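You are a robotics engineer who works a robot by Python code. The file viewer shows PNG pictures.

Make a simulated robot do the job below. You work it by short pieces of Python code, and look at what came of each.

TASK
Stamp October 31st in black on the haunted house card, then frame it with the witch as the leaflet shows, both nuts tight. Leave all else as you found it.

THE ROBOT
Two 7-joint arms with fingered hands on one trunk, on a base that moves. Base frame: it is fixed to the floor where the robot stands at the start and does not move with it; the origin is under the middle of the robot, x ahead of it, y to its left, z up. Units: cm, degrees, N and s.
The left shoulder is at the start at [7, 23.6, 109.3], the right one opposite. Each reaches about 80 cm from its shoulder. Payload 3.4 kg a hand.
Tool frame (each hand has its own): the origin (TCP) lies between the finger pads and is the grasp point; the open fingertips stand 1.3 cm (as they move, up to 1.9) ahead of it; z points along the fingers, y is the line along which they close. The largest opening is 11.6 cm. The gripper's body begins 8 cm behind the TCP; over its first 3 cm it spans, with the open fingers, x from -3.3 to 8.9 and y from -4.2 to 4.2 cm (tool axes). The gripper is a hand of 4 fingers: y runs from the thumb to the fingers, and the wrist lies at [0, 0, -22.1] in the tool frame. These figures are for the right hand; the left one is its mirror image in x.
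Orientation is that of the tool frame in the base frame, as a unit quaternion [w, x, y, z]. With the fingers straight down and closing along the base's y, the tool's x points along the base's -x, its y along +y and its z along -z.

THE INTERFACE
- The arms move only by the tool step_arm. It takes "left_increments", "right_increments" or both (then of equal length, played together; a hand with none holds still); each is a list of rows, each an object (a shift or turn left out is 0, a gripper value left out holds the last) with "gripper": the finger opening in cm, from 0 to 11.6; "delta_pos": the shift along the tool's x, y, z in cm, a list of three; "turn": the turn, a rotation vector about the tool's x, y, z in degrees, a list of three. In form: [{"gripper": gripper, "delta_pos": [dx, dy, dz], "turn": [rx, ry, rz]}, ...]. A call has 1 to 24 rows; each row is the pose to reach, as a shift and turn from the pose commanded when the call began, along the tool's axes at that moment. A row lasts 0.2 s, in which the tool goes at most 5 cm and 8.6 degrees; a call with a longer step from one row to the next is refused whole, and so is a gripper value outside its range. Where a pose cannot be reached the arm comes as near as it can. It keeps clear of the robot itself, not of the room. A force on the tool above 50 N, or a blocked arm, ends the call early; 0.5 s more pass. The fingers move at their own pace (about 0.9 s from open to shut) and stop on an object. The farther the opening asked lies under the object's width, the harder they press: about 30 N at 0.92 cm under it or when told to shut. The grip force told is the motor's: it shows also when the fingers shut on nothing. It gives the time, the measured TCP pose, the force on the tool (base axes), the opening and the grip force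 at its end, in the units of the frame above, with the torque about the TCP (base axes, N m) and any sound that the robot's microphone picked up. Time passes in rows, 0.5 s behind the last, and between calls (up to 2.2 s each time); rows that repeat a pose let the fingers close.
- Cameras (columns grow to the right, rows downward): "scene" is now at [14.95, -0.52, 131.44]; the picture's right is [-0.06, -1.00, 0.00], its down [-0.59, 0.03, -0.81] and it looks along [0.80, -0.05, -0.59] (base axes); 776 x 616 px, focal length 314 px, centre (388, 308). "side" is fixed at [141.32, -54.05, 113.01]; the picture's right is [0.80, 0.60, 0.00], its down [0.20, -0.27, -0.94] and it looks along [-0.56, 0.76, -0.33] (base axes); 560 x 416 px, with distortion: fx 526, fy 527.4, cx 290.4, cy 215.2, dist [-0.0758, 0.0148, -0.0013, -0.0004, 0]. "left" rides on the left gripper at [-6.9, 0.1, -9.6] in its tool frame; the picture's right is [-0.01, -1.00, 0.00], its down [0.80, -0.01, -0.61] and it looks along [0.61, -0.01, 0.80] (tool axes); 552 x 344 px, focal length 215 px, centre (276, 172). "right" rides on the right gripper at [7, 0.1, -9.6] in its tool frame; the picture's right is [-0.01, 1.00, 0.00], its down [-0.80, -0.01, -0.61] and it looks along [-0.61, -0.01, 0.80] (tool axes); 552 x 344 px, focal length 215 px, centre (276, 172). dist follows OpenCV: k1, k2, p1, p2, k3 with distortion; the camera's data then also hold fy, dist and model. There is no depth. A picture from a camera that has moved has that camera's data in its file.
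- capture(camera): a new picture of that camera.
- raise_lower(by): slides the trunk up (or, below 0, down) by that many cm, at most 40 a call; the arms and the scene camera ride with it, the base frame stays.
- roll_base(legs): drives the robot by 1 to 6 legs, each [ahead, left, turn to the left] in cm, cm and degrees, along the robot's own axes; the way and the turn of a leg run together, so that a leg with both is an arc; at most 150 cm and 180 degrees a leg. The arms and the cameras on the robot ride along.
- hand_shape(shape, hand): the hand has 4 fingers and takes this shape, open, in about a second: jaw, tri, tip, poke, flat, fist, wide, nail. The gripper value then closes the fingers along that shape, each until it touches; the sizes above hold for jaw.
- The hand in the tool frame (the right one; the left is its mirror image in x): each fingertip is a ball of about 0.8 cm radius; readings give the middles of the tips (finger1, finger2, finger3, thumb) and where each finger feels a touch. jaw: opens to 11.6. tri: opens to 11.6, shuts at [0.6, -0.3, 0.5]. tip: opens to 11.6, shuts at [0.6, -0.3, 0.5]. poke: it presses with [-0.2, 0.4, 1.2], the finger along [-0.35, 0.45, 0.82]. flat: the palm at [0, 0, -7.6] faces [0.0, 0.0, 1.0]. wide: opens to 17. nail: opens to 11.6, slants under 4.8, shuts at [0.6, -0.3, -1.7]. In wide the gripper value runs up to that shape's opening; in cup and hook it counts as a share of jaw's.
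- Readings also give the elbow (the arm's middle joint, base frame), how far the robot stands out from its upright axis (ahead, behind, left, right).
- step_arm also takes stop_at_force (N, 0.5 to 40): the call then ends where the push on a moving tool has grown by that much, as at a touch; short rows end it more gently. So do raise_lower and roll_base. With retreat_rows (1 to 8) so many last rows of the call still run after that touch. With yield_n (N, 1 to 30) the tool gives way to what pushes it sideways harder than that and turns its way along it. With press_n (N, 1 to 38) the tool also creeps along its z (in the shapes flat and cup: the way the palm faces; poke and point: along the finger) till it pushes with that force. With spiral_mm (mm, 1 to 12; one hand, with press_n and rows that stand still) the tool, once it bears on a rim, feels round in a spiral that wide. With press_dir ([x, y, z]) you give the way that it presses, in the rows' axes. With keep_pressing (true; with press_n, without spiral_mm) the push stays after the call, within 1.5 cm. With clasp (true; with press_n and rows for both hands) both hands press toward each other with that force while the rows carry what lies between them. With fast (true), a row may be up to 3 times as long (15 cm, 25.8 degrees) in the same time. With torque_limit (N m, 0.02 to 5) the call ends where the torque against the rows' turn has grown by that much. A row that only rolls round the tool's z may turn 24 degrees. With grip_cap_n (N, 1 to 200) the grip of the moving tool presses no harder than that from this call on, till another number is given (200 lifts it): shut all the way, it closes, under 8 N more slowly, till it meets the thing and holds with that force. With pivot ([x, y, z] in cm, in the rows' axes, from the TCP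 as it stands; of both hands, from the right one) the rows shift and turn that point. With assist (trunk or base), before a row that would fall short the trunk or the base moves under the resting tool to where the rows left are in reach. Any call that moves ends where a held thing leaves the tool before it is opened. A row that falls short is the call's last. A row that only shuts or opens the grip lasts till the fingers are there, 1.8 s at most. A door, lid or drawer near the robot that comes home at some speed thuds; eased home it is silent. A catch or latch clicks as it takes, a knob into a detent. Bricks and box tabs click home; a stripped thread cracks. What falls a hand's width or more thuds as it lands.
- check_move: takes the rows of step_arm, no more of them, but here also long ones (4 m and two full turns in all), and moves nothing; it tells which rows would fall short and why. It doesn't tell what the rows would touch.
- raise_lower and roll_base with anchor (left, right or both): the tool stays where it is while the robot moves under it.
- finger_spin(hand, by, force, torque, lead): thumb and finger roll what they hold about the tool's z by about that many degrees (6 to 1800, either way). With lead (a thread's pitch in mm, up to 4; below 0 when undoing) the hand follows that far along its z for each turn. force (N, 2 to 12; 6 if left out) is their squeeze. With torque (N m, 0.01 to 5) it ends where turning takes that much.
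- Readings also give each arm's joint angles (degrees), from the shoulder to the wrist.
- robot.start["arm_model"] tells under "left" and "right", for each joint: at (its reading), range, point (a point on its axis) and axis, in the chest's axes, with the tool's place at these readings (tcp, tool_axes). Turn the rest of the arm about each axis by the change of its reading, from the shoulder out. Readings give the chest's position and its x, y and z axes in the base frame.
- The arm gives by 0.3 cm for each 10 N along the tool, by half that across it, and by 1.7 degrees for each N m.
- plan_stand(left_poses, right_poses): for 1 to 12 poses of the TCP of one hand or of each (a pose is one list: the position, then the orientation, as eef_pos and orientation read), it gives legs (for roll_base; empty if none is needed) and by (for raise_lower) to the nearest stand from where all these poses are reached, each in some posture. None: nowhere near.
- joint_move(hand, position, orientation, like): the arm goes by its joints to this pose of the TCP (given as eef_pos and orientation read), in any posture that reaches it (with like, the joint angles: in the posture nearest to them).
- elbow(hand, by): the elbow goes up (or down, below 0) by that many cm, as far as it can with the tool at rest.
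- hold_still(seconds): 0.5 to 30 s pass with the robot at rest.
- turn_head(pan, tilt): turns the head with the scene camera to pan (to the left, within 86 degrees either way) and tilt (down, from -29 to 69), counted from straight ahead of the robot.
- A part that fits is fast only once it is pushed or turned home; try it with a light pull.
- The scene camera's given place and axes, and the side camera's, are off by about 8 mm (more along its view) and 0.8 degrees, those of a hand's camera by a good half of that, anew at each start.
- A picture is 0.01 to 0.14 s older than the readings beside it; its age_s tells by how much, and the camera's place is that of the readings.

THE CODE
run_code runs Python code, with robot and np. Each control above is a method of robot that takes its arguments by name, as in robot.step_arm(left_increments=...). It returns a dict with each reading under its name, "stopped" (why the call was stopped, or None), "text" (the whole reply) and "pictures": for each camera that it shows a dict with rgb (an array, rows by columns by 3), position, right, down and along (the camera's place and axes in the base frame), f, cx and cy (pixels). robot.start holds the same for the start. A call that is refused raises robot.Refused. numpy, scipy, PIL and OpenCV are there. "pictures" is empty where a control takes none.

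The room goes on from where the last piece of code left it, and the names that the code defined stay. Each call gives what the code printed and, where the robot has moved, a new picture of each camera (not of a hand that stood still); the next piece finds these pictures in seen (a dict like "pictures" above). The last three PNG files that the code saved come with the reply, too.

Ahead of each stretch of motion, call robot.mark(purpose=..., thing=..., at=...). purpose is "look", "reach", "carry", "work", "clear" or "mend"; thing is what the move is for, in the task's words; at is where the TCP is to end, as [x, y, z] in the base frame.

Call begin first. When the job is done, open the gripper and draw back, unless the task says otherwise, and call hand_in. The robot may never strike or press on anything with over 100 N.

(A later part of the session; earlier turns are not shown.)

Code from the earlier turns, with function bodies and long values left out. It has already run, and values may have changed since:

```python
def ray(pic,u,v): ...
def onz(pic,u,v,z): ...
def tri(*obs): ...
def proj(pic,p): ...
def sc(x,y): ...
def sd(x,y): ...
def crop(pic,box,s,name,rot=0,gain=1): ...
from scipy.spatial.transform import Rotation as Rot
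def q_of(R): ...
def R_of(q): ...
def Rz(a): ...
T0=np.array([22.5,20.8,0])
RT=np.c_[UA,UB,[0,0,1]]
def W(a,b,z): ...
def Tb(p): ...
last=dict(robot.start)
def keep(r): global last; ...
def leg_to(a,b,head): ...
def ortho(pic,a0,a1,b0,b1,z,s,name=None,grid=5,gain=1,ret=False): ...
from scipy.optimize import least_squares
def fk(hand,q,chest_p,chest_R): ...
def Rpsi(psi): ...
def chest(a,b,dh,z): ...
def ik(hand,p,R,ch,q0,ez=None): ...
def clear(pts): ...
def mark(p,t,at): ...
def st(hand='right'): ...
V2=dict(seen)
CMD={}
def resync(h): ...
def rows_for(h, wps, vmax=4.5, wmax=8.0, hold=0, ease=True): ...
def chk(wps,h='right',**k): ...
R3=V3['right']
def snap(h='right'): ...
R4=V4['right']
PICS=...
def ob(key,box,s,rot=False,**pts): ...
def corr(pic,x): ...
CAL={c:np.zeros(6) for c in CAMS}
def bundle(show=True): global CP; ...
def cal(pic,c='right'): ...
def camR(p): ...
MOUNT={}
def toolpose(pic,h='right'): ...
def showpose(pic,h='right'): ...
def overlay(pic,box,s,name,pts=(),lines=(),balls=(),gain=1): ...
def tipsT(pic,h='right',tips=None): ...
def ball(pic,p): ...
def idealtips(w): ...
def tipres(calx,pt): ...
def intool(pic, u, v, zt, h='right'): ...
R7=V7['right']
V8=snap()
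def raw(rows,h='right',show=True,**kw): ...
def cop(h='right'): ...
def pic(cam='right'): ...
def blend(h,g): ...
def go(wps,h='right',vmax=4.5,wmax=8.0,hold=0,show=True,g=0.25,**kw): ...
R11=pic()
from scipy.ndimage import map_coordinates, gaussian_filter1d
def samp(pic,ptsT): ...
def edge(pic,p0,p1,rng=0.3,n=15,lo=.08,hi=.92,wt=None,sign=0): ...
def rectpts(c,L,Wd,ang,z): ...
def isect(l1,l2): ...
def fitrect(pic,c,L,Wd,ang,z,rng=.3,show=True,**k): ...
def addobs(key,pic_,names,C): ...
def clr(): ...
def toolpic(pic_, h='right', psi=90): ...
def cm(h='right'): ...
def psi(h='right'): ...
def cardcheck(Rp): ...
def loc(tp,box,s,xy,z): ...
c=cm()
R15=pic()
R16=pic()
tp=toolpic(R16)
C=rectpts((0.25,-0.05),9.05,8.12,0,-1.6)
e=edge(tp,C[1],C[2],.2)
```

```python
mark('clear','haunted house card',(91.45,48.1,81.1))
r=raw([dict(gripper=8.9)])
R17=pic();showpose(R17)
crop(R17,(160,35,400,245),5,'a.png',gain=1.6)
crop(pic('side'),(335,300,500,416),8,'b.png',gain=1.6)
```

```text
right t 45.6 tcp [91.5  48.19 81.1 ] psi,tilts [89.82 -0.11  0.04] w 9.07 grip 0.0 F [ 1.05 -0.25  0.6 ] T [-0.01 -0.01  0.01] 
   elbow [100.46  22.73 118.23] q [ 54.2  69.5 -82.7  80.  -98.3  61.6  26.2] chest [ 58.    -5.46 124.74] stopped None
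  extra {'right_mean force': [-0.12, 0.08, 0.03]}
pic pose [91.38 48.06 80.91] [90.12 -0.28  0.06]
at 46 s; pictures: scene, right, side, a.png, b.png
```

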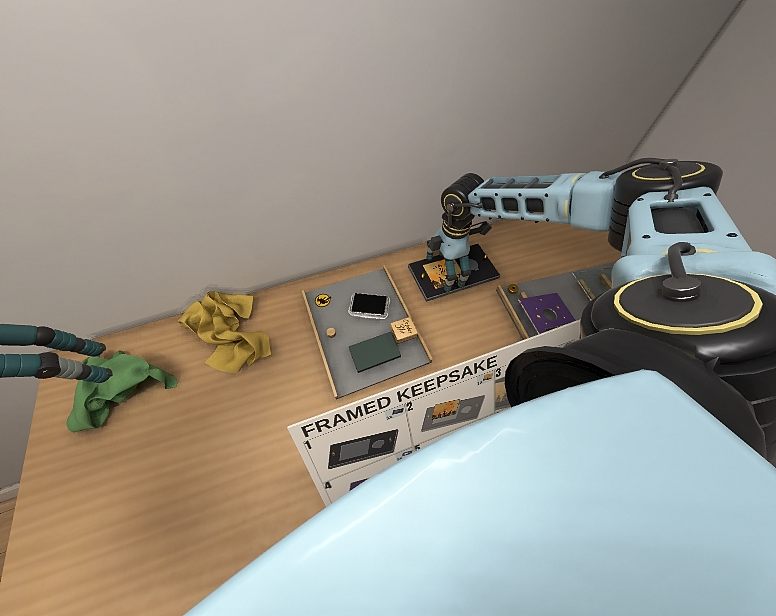

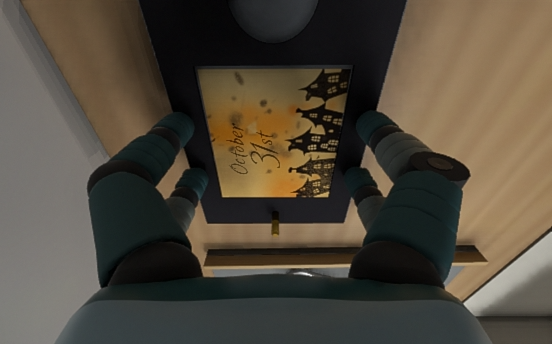

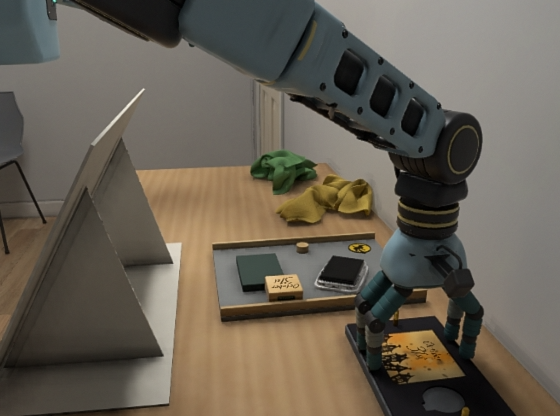

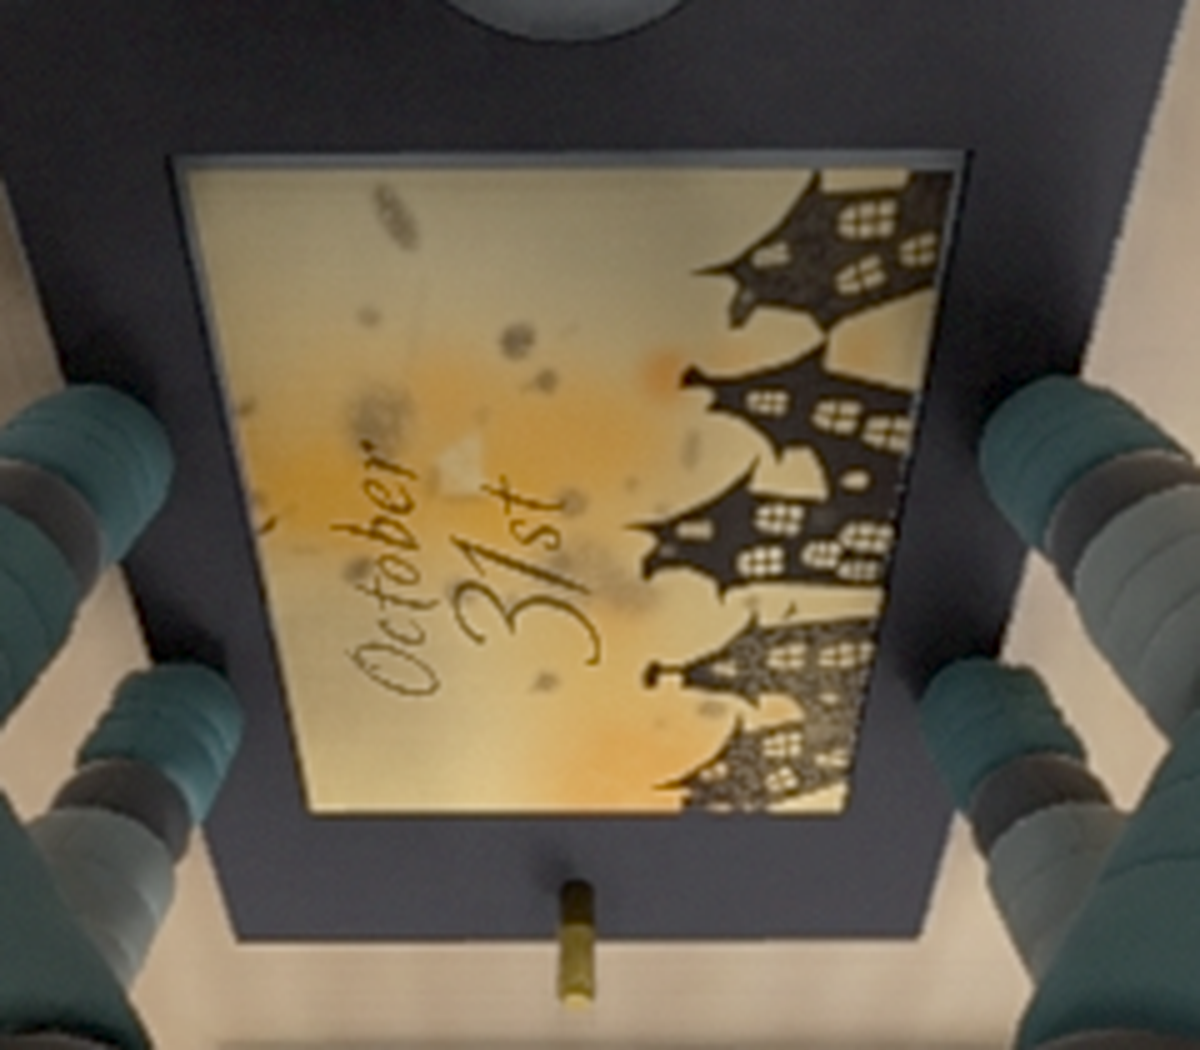

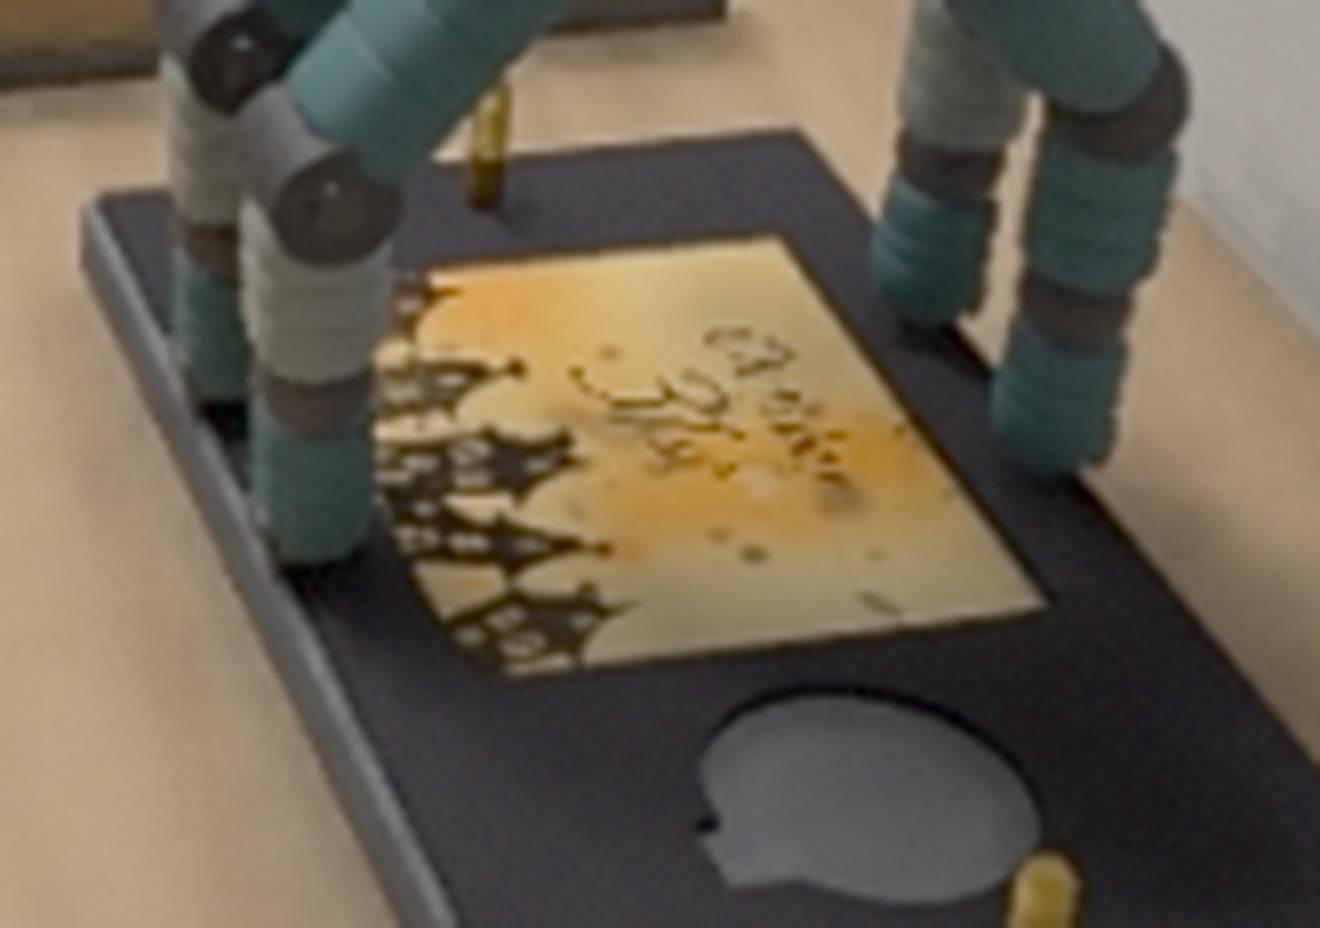

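```python
PICS['R17']=(R17,'right');tp=toolpic(R17);D17=pic('side')
C=fitrect(tp,(0.1,0),8.8,7.8,0,-1.62,rng=.25,wt=[1,0,-1]);print(C)
C0=rectpts((91.68,48.17),8.8,8.0,0,79.27)
Dc=corr(D17,CAL['side']);D2c=corr(V2['side'],CAL['side'])
print('card left edge, side cam',edge(Dc,C0[3],C0[0],.7,lo=.05,hi=.65))
print('floor left edge before',edge(D2c,C0[3],C0[0],.7,lo=.05,hi=.65))
ds=np.linspace(86.2,88.2,21)
for p_ in (D2c,Dc):
    print(np.array([samp(p_,np.c_[np.full(30,a),np.linspace(48,51.5,30),np.full(30,79.27)]).mean(0)[0] for a in ds]).round())
ds=np.linspace(-4.9,-3.9,21)
print(np.array([samp(tp,np.c_[np.full(30,a),np.linspace(0.5,3.5,30),np.full(30,-1.62)]).mean(0)[0] for a in ds]).round())
crop(R17,(205,170,345,240),10,'a.png',gain=1.8)
```

```text
centre [ 0.07  0.03 -1.62] size 8.98 x 7.94 angles [ 0.21 -0.52 -1.12 -0.84] mean -0.57 inl [11, 15, 15, 15]
[[-4.48 -3.96 -1.62]
 [ 4.52 -3.92 -1.62]
 [ 4.6   3.91 -1.62]
 [-4.36  4.08 -1.62]]
card left edge, side cam (array([87.1 , 52.17, 79.27]), array([86.94, 44.17, 79.27]), 14)
floor left edge before (array([87.46, 52.17, 79.27]), array([87.47, 44.17, 79.27]), 15)
[23. 23. 24. 24. 24. 24. 25. 25. 21. 15.  9. 10. 24. 46. 63. 69. 68. 67. 68. 69. 70.]
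[ 31.  31.  32.  32.  32.  33.  40.  60.  96. 138. 171. 187. 189. 187. 185. 185. 184. 182. 181. 180. 179.]
[ 31.  31.  31.  31.  32.  33.  31.  28.  33.  54.  92. 143. 182. 194. 192. 189. 188. 187. 187. 186. 185.]
at 46 s; pictures: a.png
```

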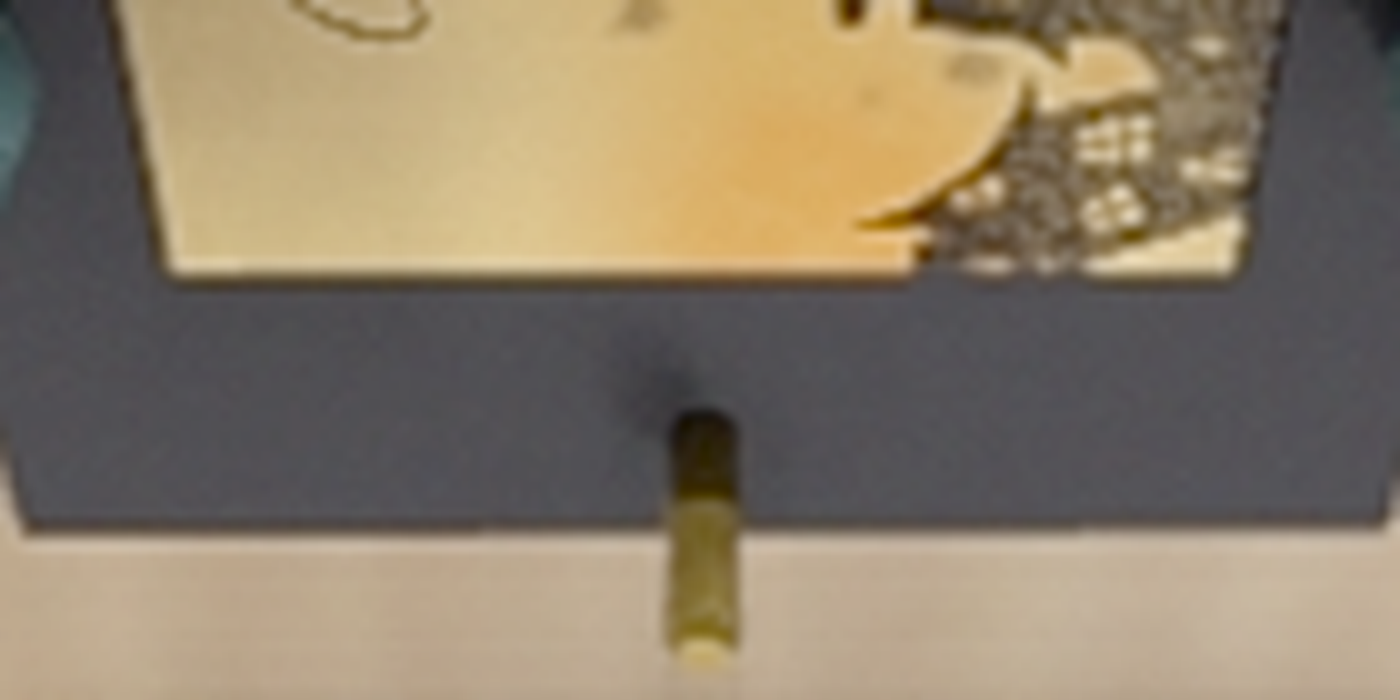

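```python
from scipy.ndimage import gaussian_filter
def hp(im,s1=0.8,s2=6):
    g=np.log(im.astype(float)[...,:2].mean(-1)+8);return gaussian_filter(g,s1)-gaussian_filter(g,s2)
def gsamp(img,pic_,ptsT):
    uv=proj(pic_,T0+ptsT@RT.T);return map_coordinates(img,[uv[:,1]-.5,uv[:,0]-.5],order=1,mode='nearest')
xs,ys=np.meshgrid(np.arange(-4.0,4.01,.04),np.arange(-3.5,3.51,.04));G=np.c_[xs.ravel(),ys.ravel(),np.zeros(xs.size)]
def tex(pic_,pts,s1=1.5):
    g=np.log(samp(pic_,pts)[:,:2].mean(1).clip(0)+8).reshape(xs.shape);return (gaussian_filter(g,s1)-gaussian_filter(g,12)).ravel()
def place(x): return G@Rot.from_rotvec(np.radians(x[3:])).as_matrix().T+x[:3]
ref=tex(cal(R11),place(np.array([67.01,34.22,79.72,0,0,0.96])))
def cardpose(pic_,x0):
    x=np.array(x0,float)
    s=least_squares(lambda x:tex(pic_,place(x))-ref,x,diff_step=None,x_scale=[.05]*3+[.5]*3,jac=lambda x:np.stack([(tex(pic_,place(x+d))-tex(pic_,place(x-d)))/(2*d.sum()) for d in np.diag([.02]*3+[.2]*3)],1),max_nfev=20)
    return s.x,np.sqrt((s.fun**2).mean()),ref.std()
print('R17',cardpose(cal(R17),[91.5,48.1,79.3,0,0,-0.4]))
print('R4',cardpose(cal(R4),[67.2,34.35,79.7,0,0,0.9]))
print('R5',cardpose(cal(R16),[91.6,48.1,80.9,0,0,-0.3]))
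```

```text
R17 (array([91.49, 48.12, 79.31,  0.08,  1.6 , -0.5 ]), np.float64(0.03191468448028372), np.float64(0.28010322378262215))
R4 (array([67.02, 34.26, 79.45,  0.19,  0.77,  0.56]), np.float64(0.1209001827987084), np.float64(0.28010322378262215))
R5 (array([91.51, 48.08, 80.77,  0.69,  0.94, -0.51]), np.float64(0.03774246087078608), np.float64(0.28010322378262215))
at 46 s; pictures: none, as the robot has not moved
```

```python
MOUNT['right']=(np.array([6.96,0.05,-9.48]),MOUNT['right'][1])
CMD['right']=[W(91.48,48.1,81.07),Rpsi(90.05),8.9]
mark('mend','haunted house card',(90.9,45.85,80.8))
r=go([((91.3,47.8,82.0),90,7.0,1.0),((90.6,45.85,82.0),90,0.6,0.6),((90.6,45.85,81.3),90,0.6,0.7)],grip_cap_n=200)
print(last['right_fingertips'])
r=raw([dict(delta_pos=[0,0,0])]*3+[dict(delta_pos=[x,0,0]) for x in (.1,.2,.3,.38,.38)],press_n=2.5)
R18=pic();showpose(R18)
crop(R18,(160,35,400,245),5,'a.png',gain=1.6)
```

```text
right t 47.5 tcp [90.53 45.87 81.21] psi,tilts [89.82 -0.11  0.04] w 0.76 grip 0.1 F [ 0.56 -0.16  0.5 ] T [-0.01  0.   -0.02] 
   elbow [101.58  21.52 118.29] q [  53.    73.   -83.1   87.5 -100.3   60.8   30.9] chest [ 58.    -5.46 124.74] stopped None
[[1.85, 0.59, 0.18], [-1.93, 0.68, 0.13], [-1.93, -0.68, 0.18], [1.88, -0.79, 0.26]]
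right t 49.4 tcp [90.78 45.81 81.  ] psi,tilts [89.82 -0.11  0.04] w 0.62 grip 0.0 F [-0.09 -0.49  2.  ] T [-0.04  0.09  0.  ] 
   elbow [101.58  21.52 118.29] q [  52.6   73.   -83.1   86.8 -100.    60.3   30.2] chest [ 57.97  -5.5  124.75] stopped None
  extra {'right_touch': [None, [-2.3, 1.15, 1.42], [-2.34, -1.23, 1.45], None]}
pic pose [90.86 45.87 81.03] [90.08 -0.26  0.13]
at 49 s; pictures: scene, right, side, a.png
```

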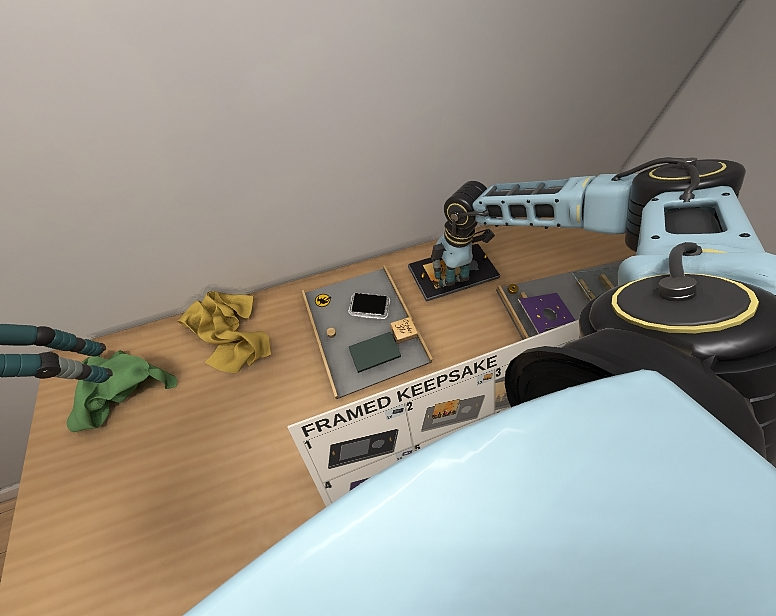

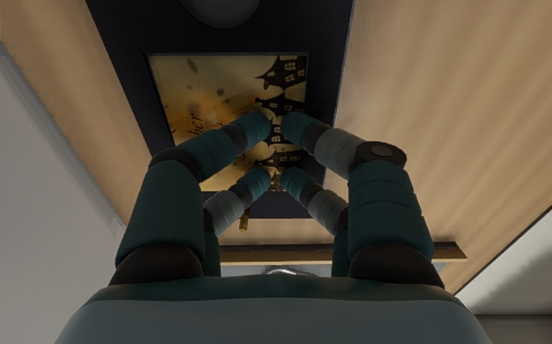

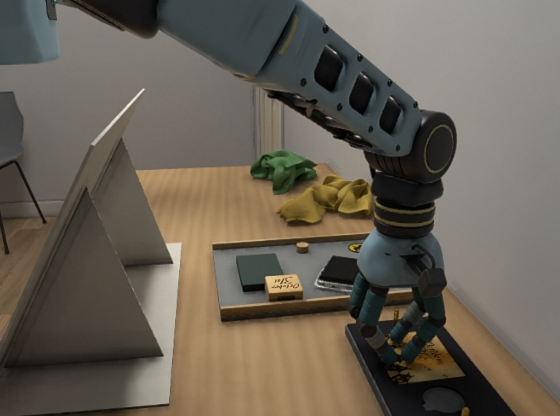

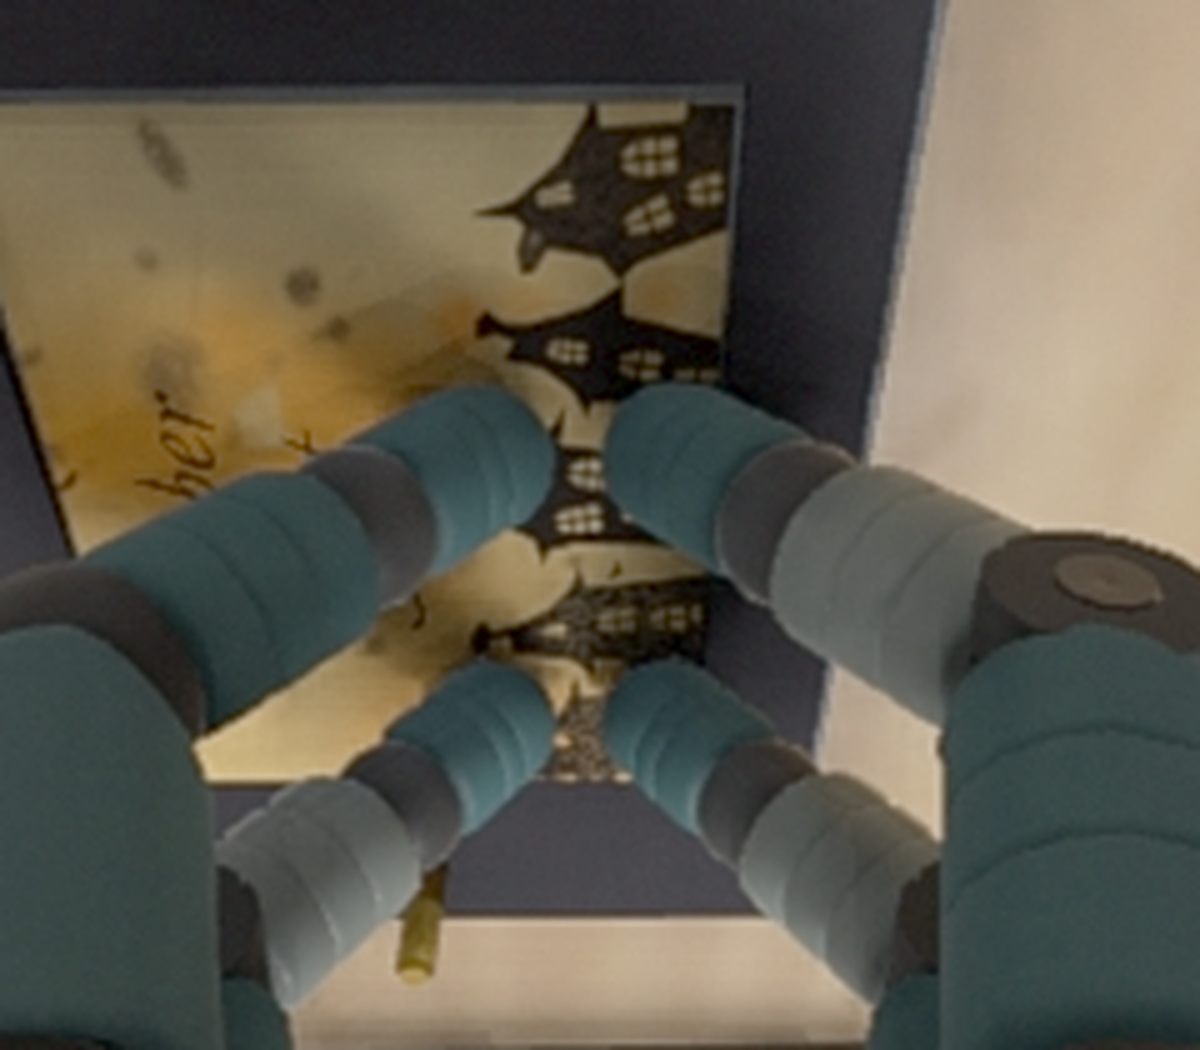

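```python
CMD['right'][0]=W(90.85,45.85,80.95)
mark('mend','haunted house card',(88.8,47.7,80.7))
r=go([((90.6,46.2,82.3),90,None),((89.5,47.7,83.2),90,None)],vmax=1.5,show=False)
r=keep(robot.hand_shape(shape='poke',hand='right'));st();print(last['right_fingertips']);CMD['right'][2]=last['right_width']
R19=pic();crop(R19,(100,35,450,300),3.5,'a.png',gain=1.5)
```

```text
right t 52.1 tcp [89.64 47.63 82.96] psi,tilts [89.82 -0.11  0.04] w 0.01 grip 0.1 F [0.86 0.39 0.3 ] T [ 0.01 -0.04  0.05] 
   elbow [101.14  22.39 118.61] q [ 55.3  71.3 -81.4  86.1 -99.9  64.7  30.5] chest [ 58.    -5.46 124.74] stopped None
[[1.92, 1.2, -1.78], [-1.86, 1.25, -1.9], [-1.94, -1.13, -1.89], [0.15, 0.25, 0.56]]
at 52 s; pictures: scene, right, side, a.png
```

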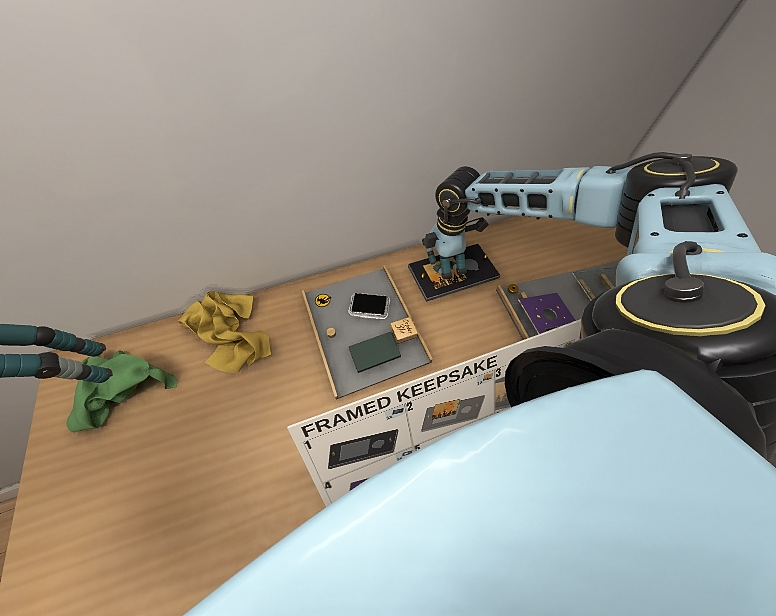

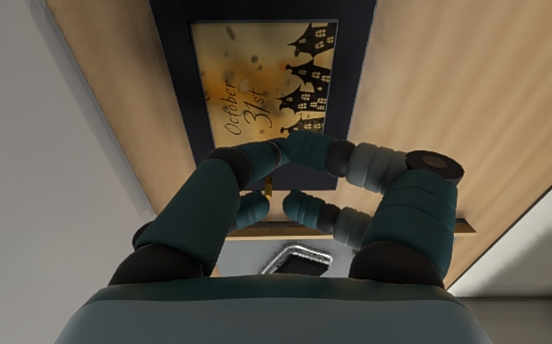

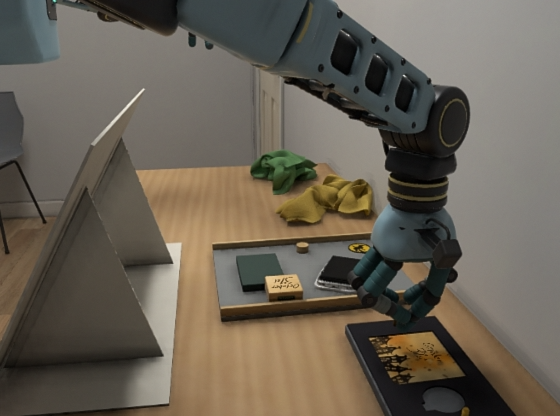

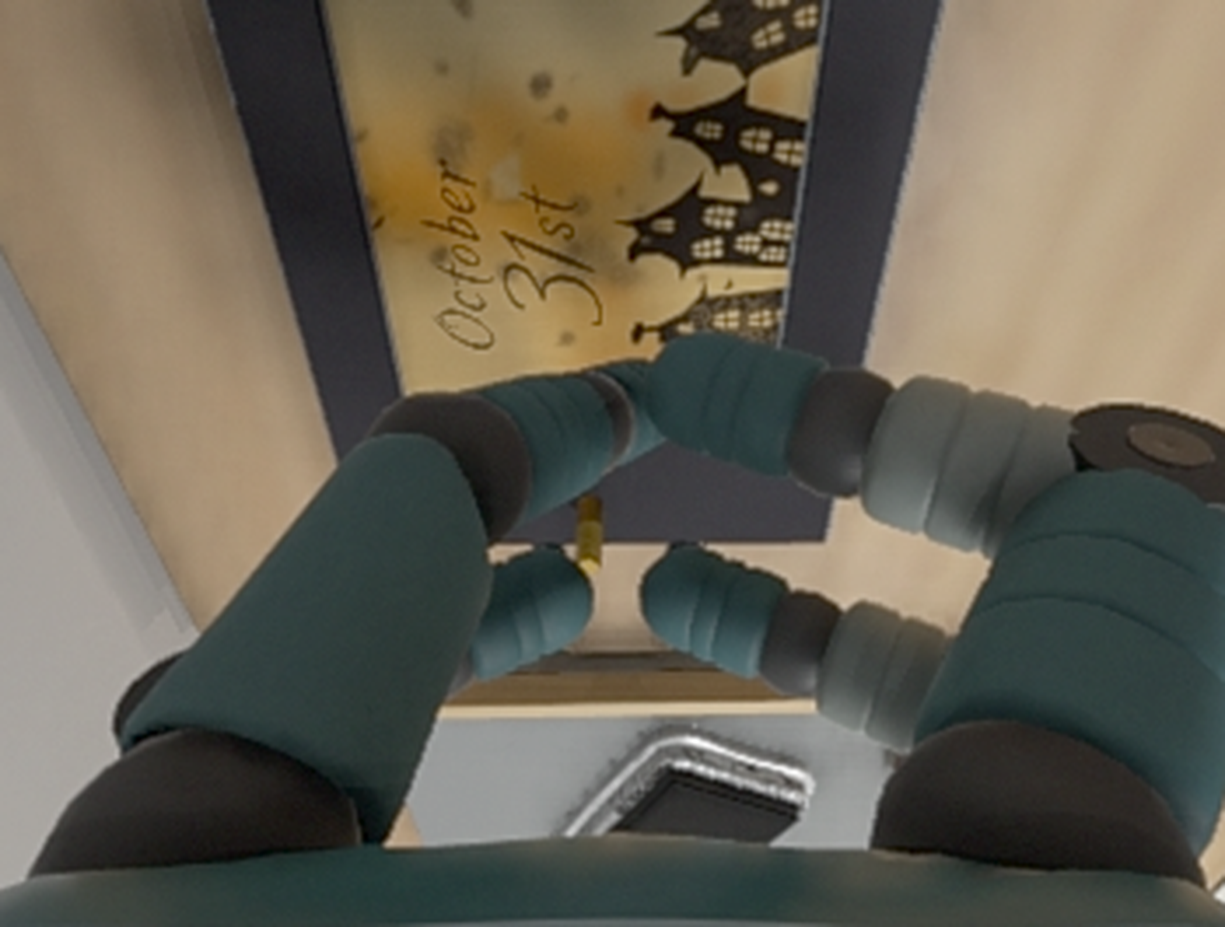

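```python
def leftprof(Dp):
    Dc=corr(Dp,CAL['side']);ds=np.linspace(86.2,88.2,21)
    print(np.array([samp(Dc,np.c_[np.full(30,a),np.linspace(48,51.5,30),np.full(30,79.27)]).mean(0)[0] for a in ds]).round(), edge(Dc,C0[3],C0[0],.7,lo=.05,hi=.65))
D19=pic('side');leftprof(D17);leftprof(D19)
crop(D19,(335,270,500,416),7,'b.png',gain=1.6)
```

```text
[ 31.  31.  32.  32.  32.  33.  40.  60.  96. 138. 171. 187. 189. 187. 185. 185. 184. 182. 181. 180. 179.] (array([87.1 , 52.17, 79.27]), array([86.94, 44.17, 79.27]), 14)
[ 24.  25.  25.  26.  26.  27.  29.  29.  25.  21.  24.  45.  85. 130. 157. 162. 158. 156. 157. 157. 157.] (array([87.41, 52.17, 79.27]), array([87.43, 44.17, 79.27]), 14)
at 52 s; pictures: b.png
```

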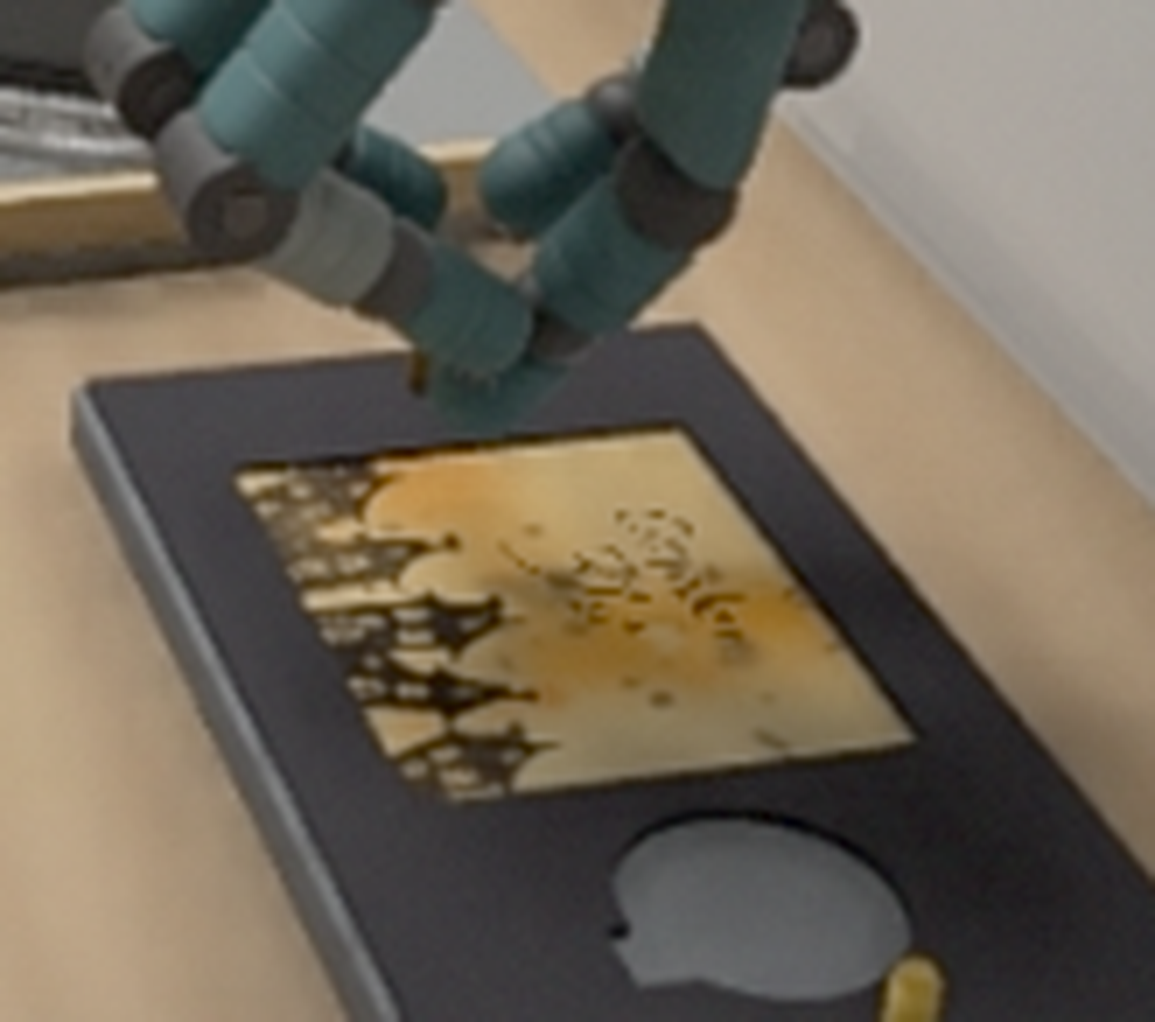

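```python
print('R19',cardpose(cal(R19),[91.6,48.1,79.1,0,0,-0.2]))
ortho(cal(V8['right']),57,64,48,55,78.62,110,'a.png',grid=1)
ortho(CP['R2'],96,103.5,44.5,52,79.27,100,'b.png',grid=1,gain=1.6)
ortho(corr(V2['side'],CAL['side']),96,103.5,44.5,52,79.27,100,'c.png',grid=1,gain=1.6)
```

```text
R19 (array([91.54, 48.27, 79.14, -0.04,  0.09, -0.27]), np.float64(0.1623058009374913), np.float64(0.28010322378262215))
at 52 s; pictures: a.png, b.png, c.png
```

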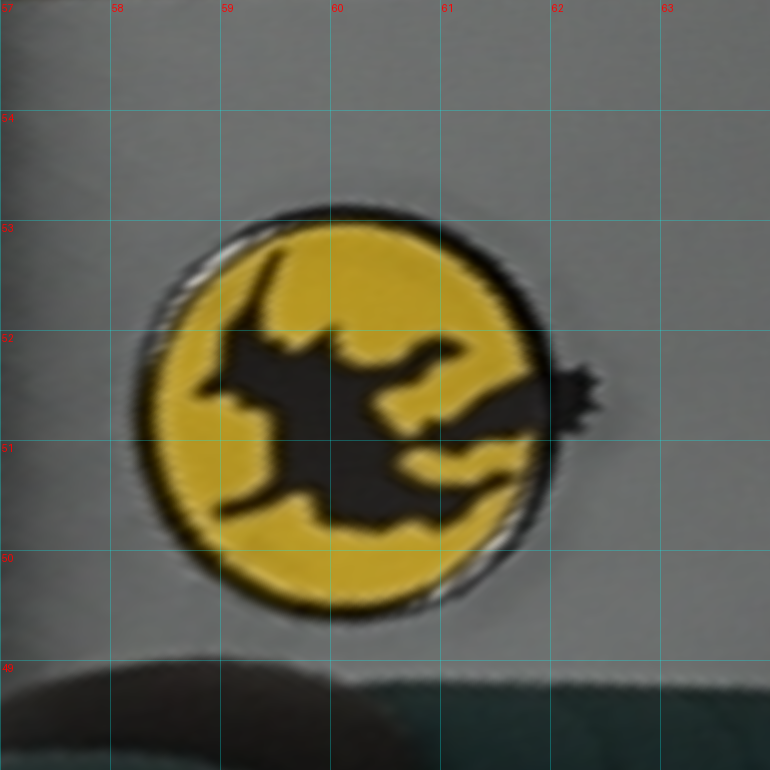

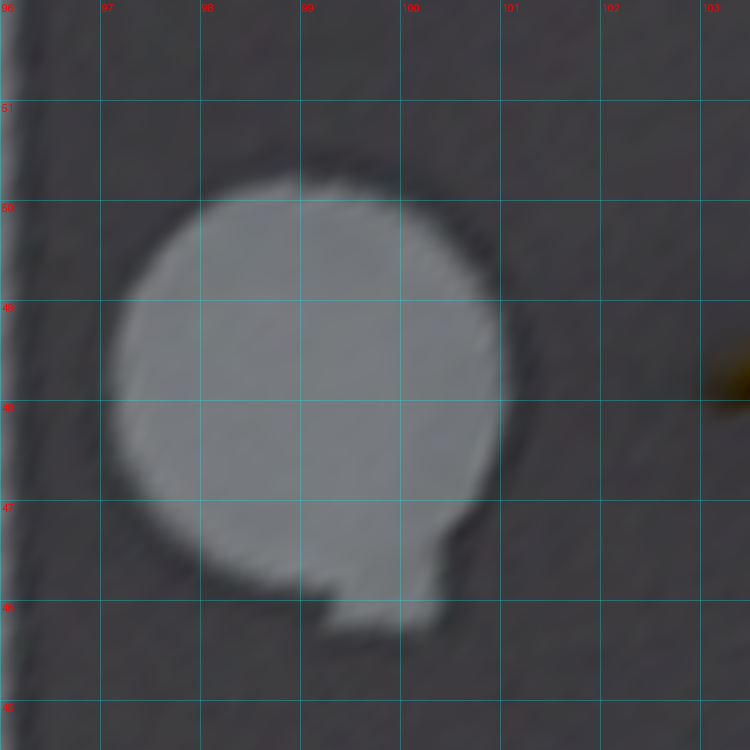

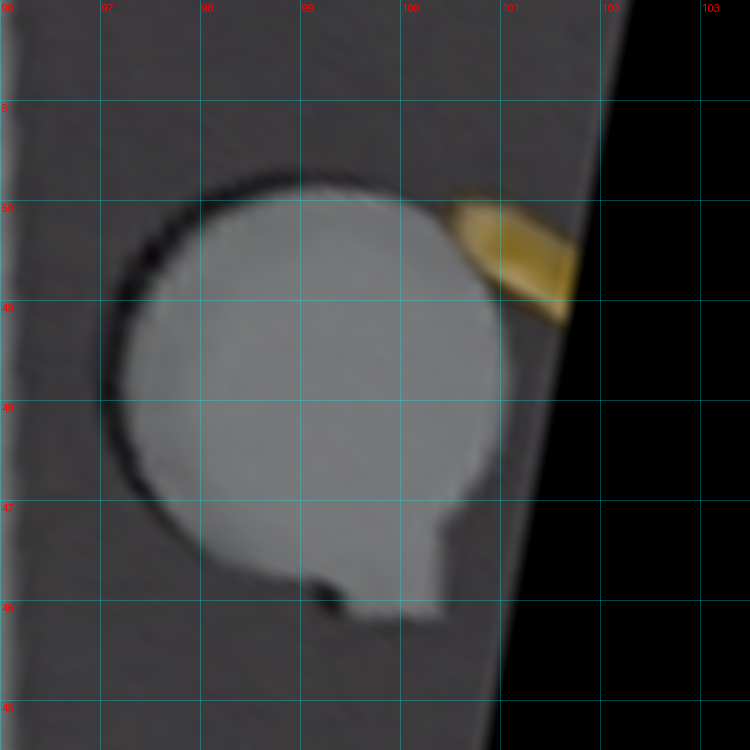

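```python
mark('reach','witch disc',(60.15,51.25,84))
r=keep(robot.hand_shape(shape='nail',hand='right'));print(last['right_width'],last['right_fingertips']);CMD['right'][2]=last['right_width']
r=go([((87,48,85),92,10,2.5),((64,50.5,85.5),115,4.8),((60.6,51.0,84),118,4.8,3)])
print(last['right_fingertips'],clr())
R20=pic();showpose(R20)
```

```text
11.3 [[1.94, 6.1, 0.44], [-1.89, 6.09, 0.52], [-1.88, -6.12, 0.52], [1.6, -6.38, 0.59]]
right t 56.1 tcp [60.47 51.09 84.01] psi,tilts [118.3    0.01   0.11] w 4.85 grip 0.0 F [-0.38 -0.77 -0.5 ] T [-0.01 -0.01 -0.01] 
   elbow [ 83.16  31.89 114.05] q [  65.4   27.2  -84.5   67.2 -108.1   76.1   27.1] chest [ 57.95  -5.48 124.83] stopped None
[[1.95, 2.89, -1.29], [-1.88, 2.94, -1.25], [-1.97, -2.81, -1.24], [1.85, -2.78, -1.31]] 14.6
pic pose [60.44 51.06 84.05] [118.48  -0.19   0.01]
at 56 s; pictures: scene, right, side
```

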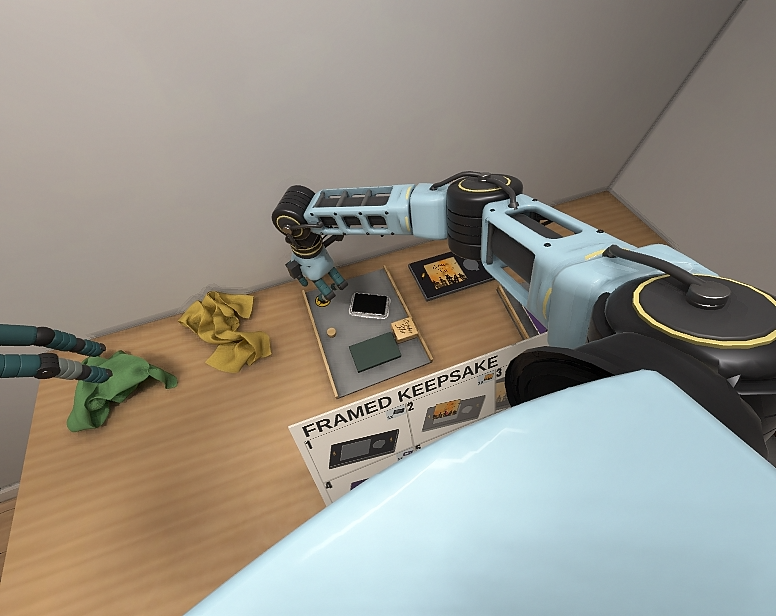

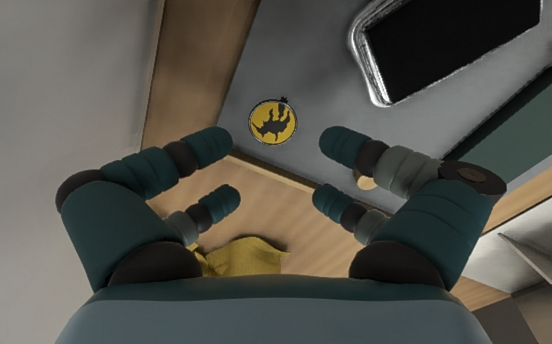

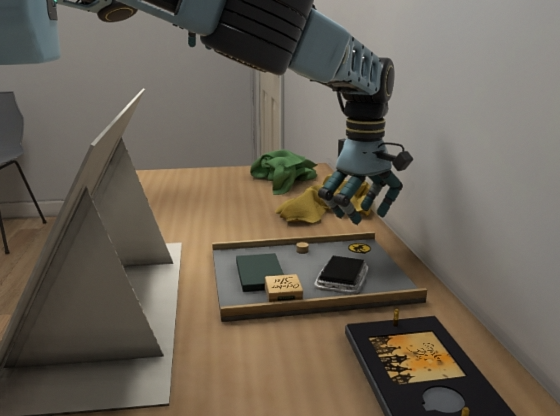

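```python
def fitcircle(pic_,c,rad,z,rng=.3,wt=None,sign=0,angs=None,show=True):
    angs=np.radians(np.arange(0,360,6) if angs is None else angs);ds=np.linspace(-rng,rng,61)
    U=np.c_[np.cos(angs),np.sin(angs),0*angs];Pp=np.array([c[0],c[1],z])+U[:,None,:]*(rad+ds)[None,:,None]
    v=samp(pic_,Pp.reshape(-1,3)).reshape(len(angs),61,3);g=gaussian_filter1d(v,2,axis=1,order=1)
    g=np.linalg.norm(g,axis=2) if wt is None else (g@np.array(wt))*(sign if sign else 1)
    if wt is not None and sign==0: g=np.abs(g)
    k=g[:,3:-3].argmax(1)+3;Q=np.array(c[:2])+U[:,:2]*(rad+ds[k])[:,None]
    s=least_squares(lambda x:np.linalg.norm(Q-x[:2],axis=1)-x[2],[c[0],c[1],rad],loss='cauchy',f_scale=.02)
    if show: print('circle',s.x.round(3).tolist(),'inl',int((np.abs(s.fun)<.04).sum()),'/',len(angs))
    return s.x
YEL=[1,1,-2]
for nm,p_ in (('R20',R20),('R8',V8['right']),('R7',R7),('R3',R3)):
    x=fitcircle(cal(p_),(60.15,51.25),1.72,78.62,wt=YEL,sign=-1)
    key={'R8':'R8'}.get(nm,nm);PICS[key]=(p_,'right');addobs(key,cal(p_),['witch'],[[x[0],x[1],78.62]])
mark('reach','witch disc',(62.0,51.7,78.9))
r=go([((61.98,51.7,81.0),104,4.8),((61.98,51.7,79.3),104,4.8,1.0)],vmax=2)
R21=pic();showpose(R21);x=fitcircle(toolpic(R21),(-1.9,0),1.72,78.62-Tb(toolpose(R21)[0])[2],wt=YEL,sign=-1)
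print(last['right_fingertips'],clr())
crop(R21,(150,90,400,260),5,'a.png',gain=1.4)
crop(pic('side'),(310,195,420,275),10,'b.png',gain=1.5)
```

```text
circle [60.145, 51.191, 1.726] inl 59 / 60
circle [60.133, 51.227, 1.731] inl 54 / 60
circle [60.133, 51.227, 1.731] inl 54 / 60
circle [60.295, 51.267, 1.739] inl 44 / 60
right t 57.4 tcp [61.99 51.72 79.32] psi,tilts [104.04  -0.06  -0.22] w 4.85 grip 0.0 F [ 0.92  0.04 -0.2 ] T [-0.01  0.   -0.01] 
   elbow [ 82.3   31.09 112.39] q [  61.1   24.8  -84.6   59.1 -109.9   70.8   36.7] chest [ 57.94  -5.48 124.83] stopped None
pic pose [61.94 51.59 79.37] [104.32  -0.2   -0.23]
circle [-1.849, 0.095, 1.738] inl 59 / 60
[[1.95, 2.89, -1.29], [-1.88, 2.94, -1.25], [-1.97, -2.81, -1.24], [1.85, -2.78, -1.31]] 13.2
at 57 s; pictures: scene, right, side, a.png, b.png
```

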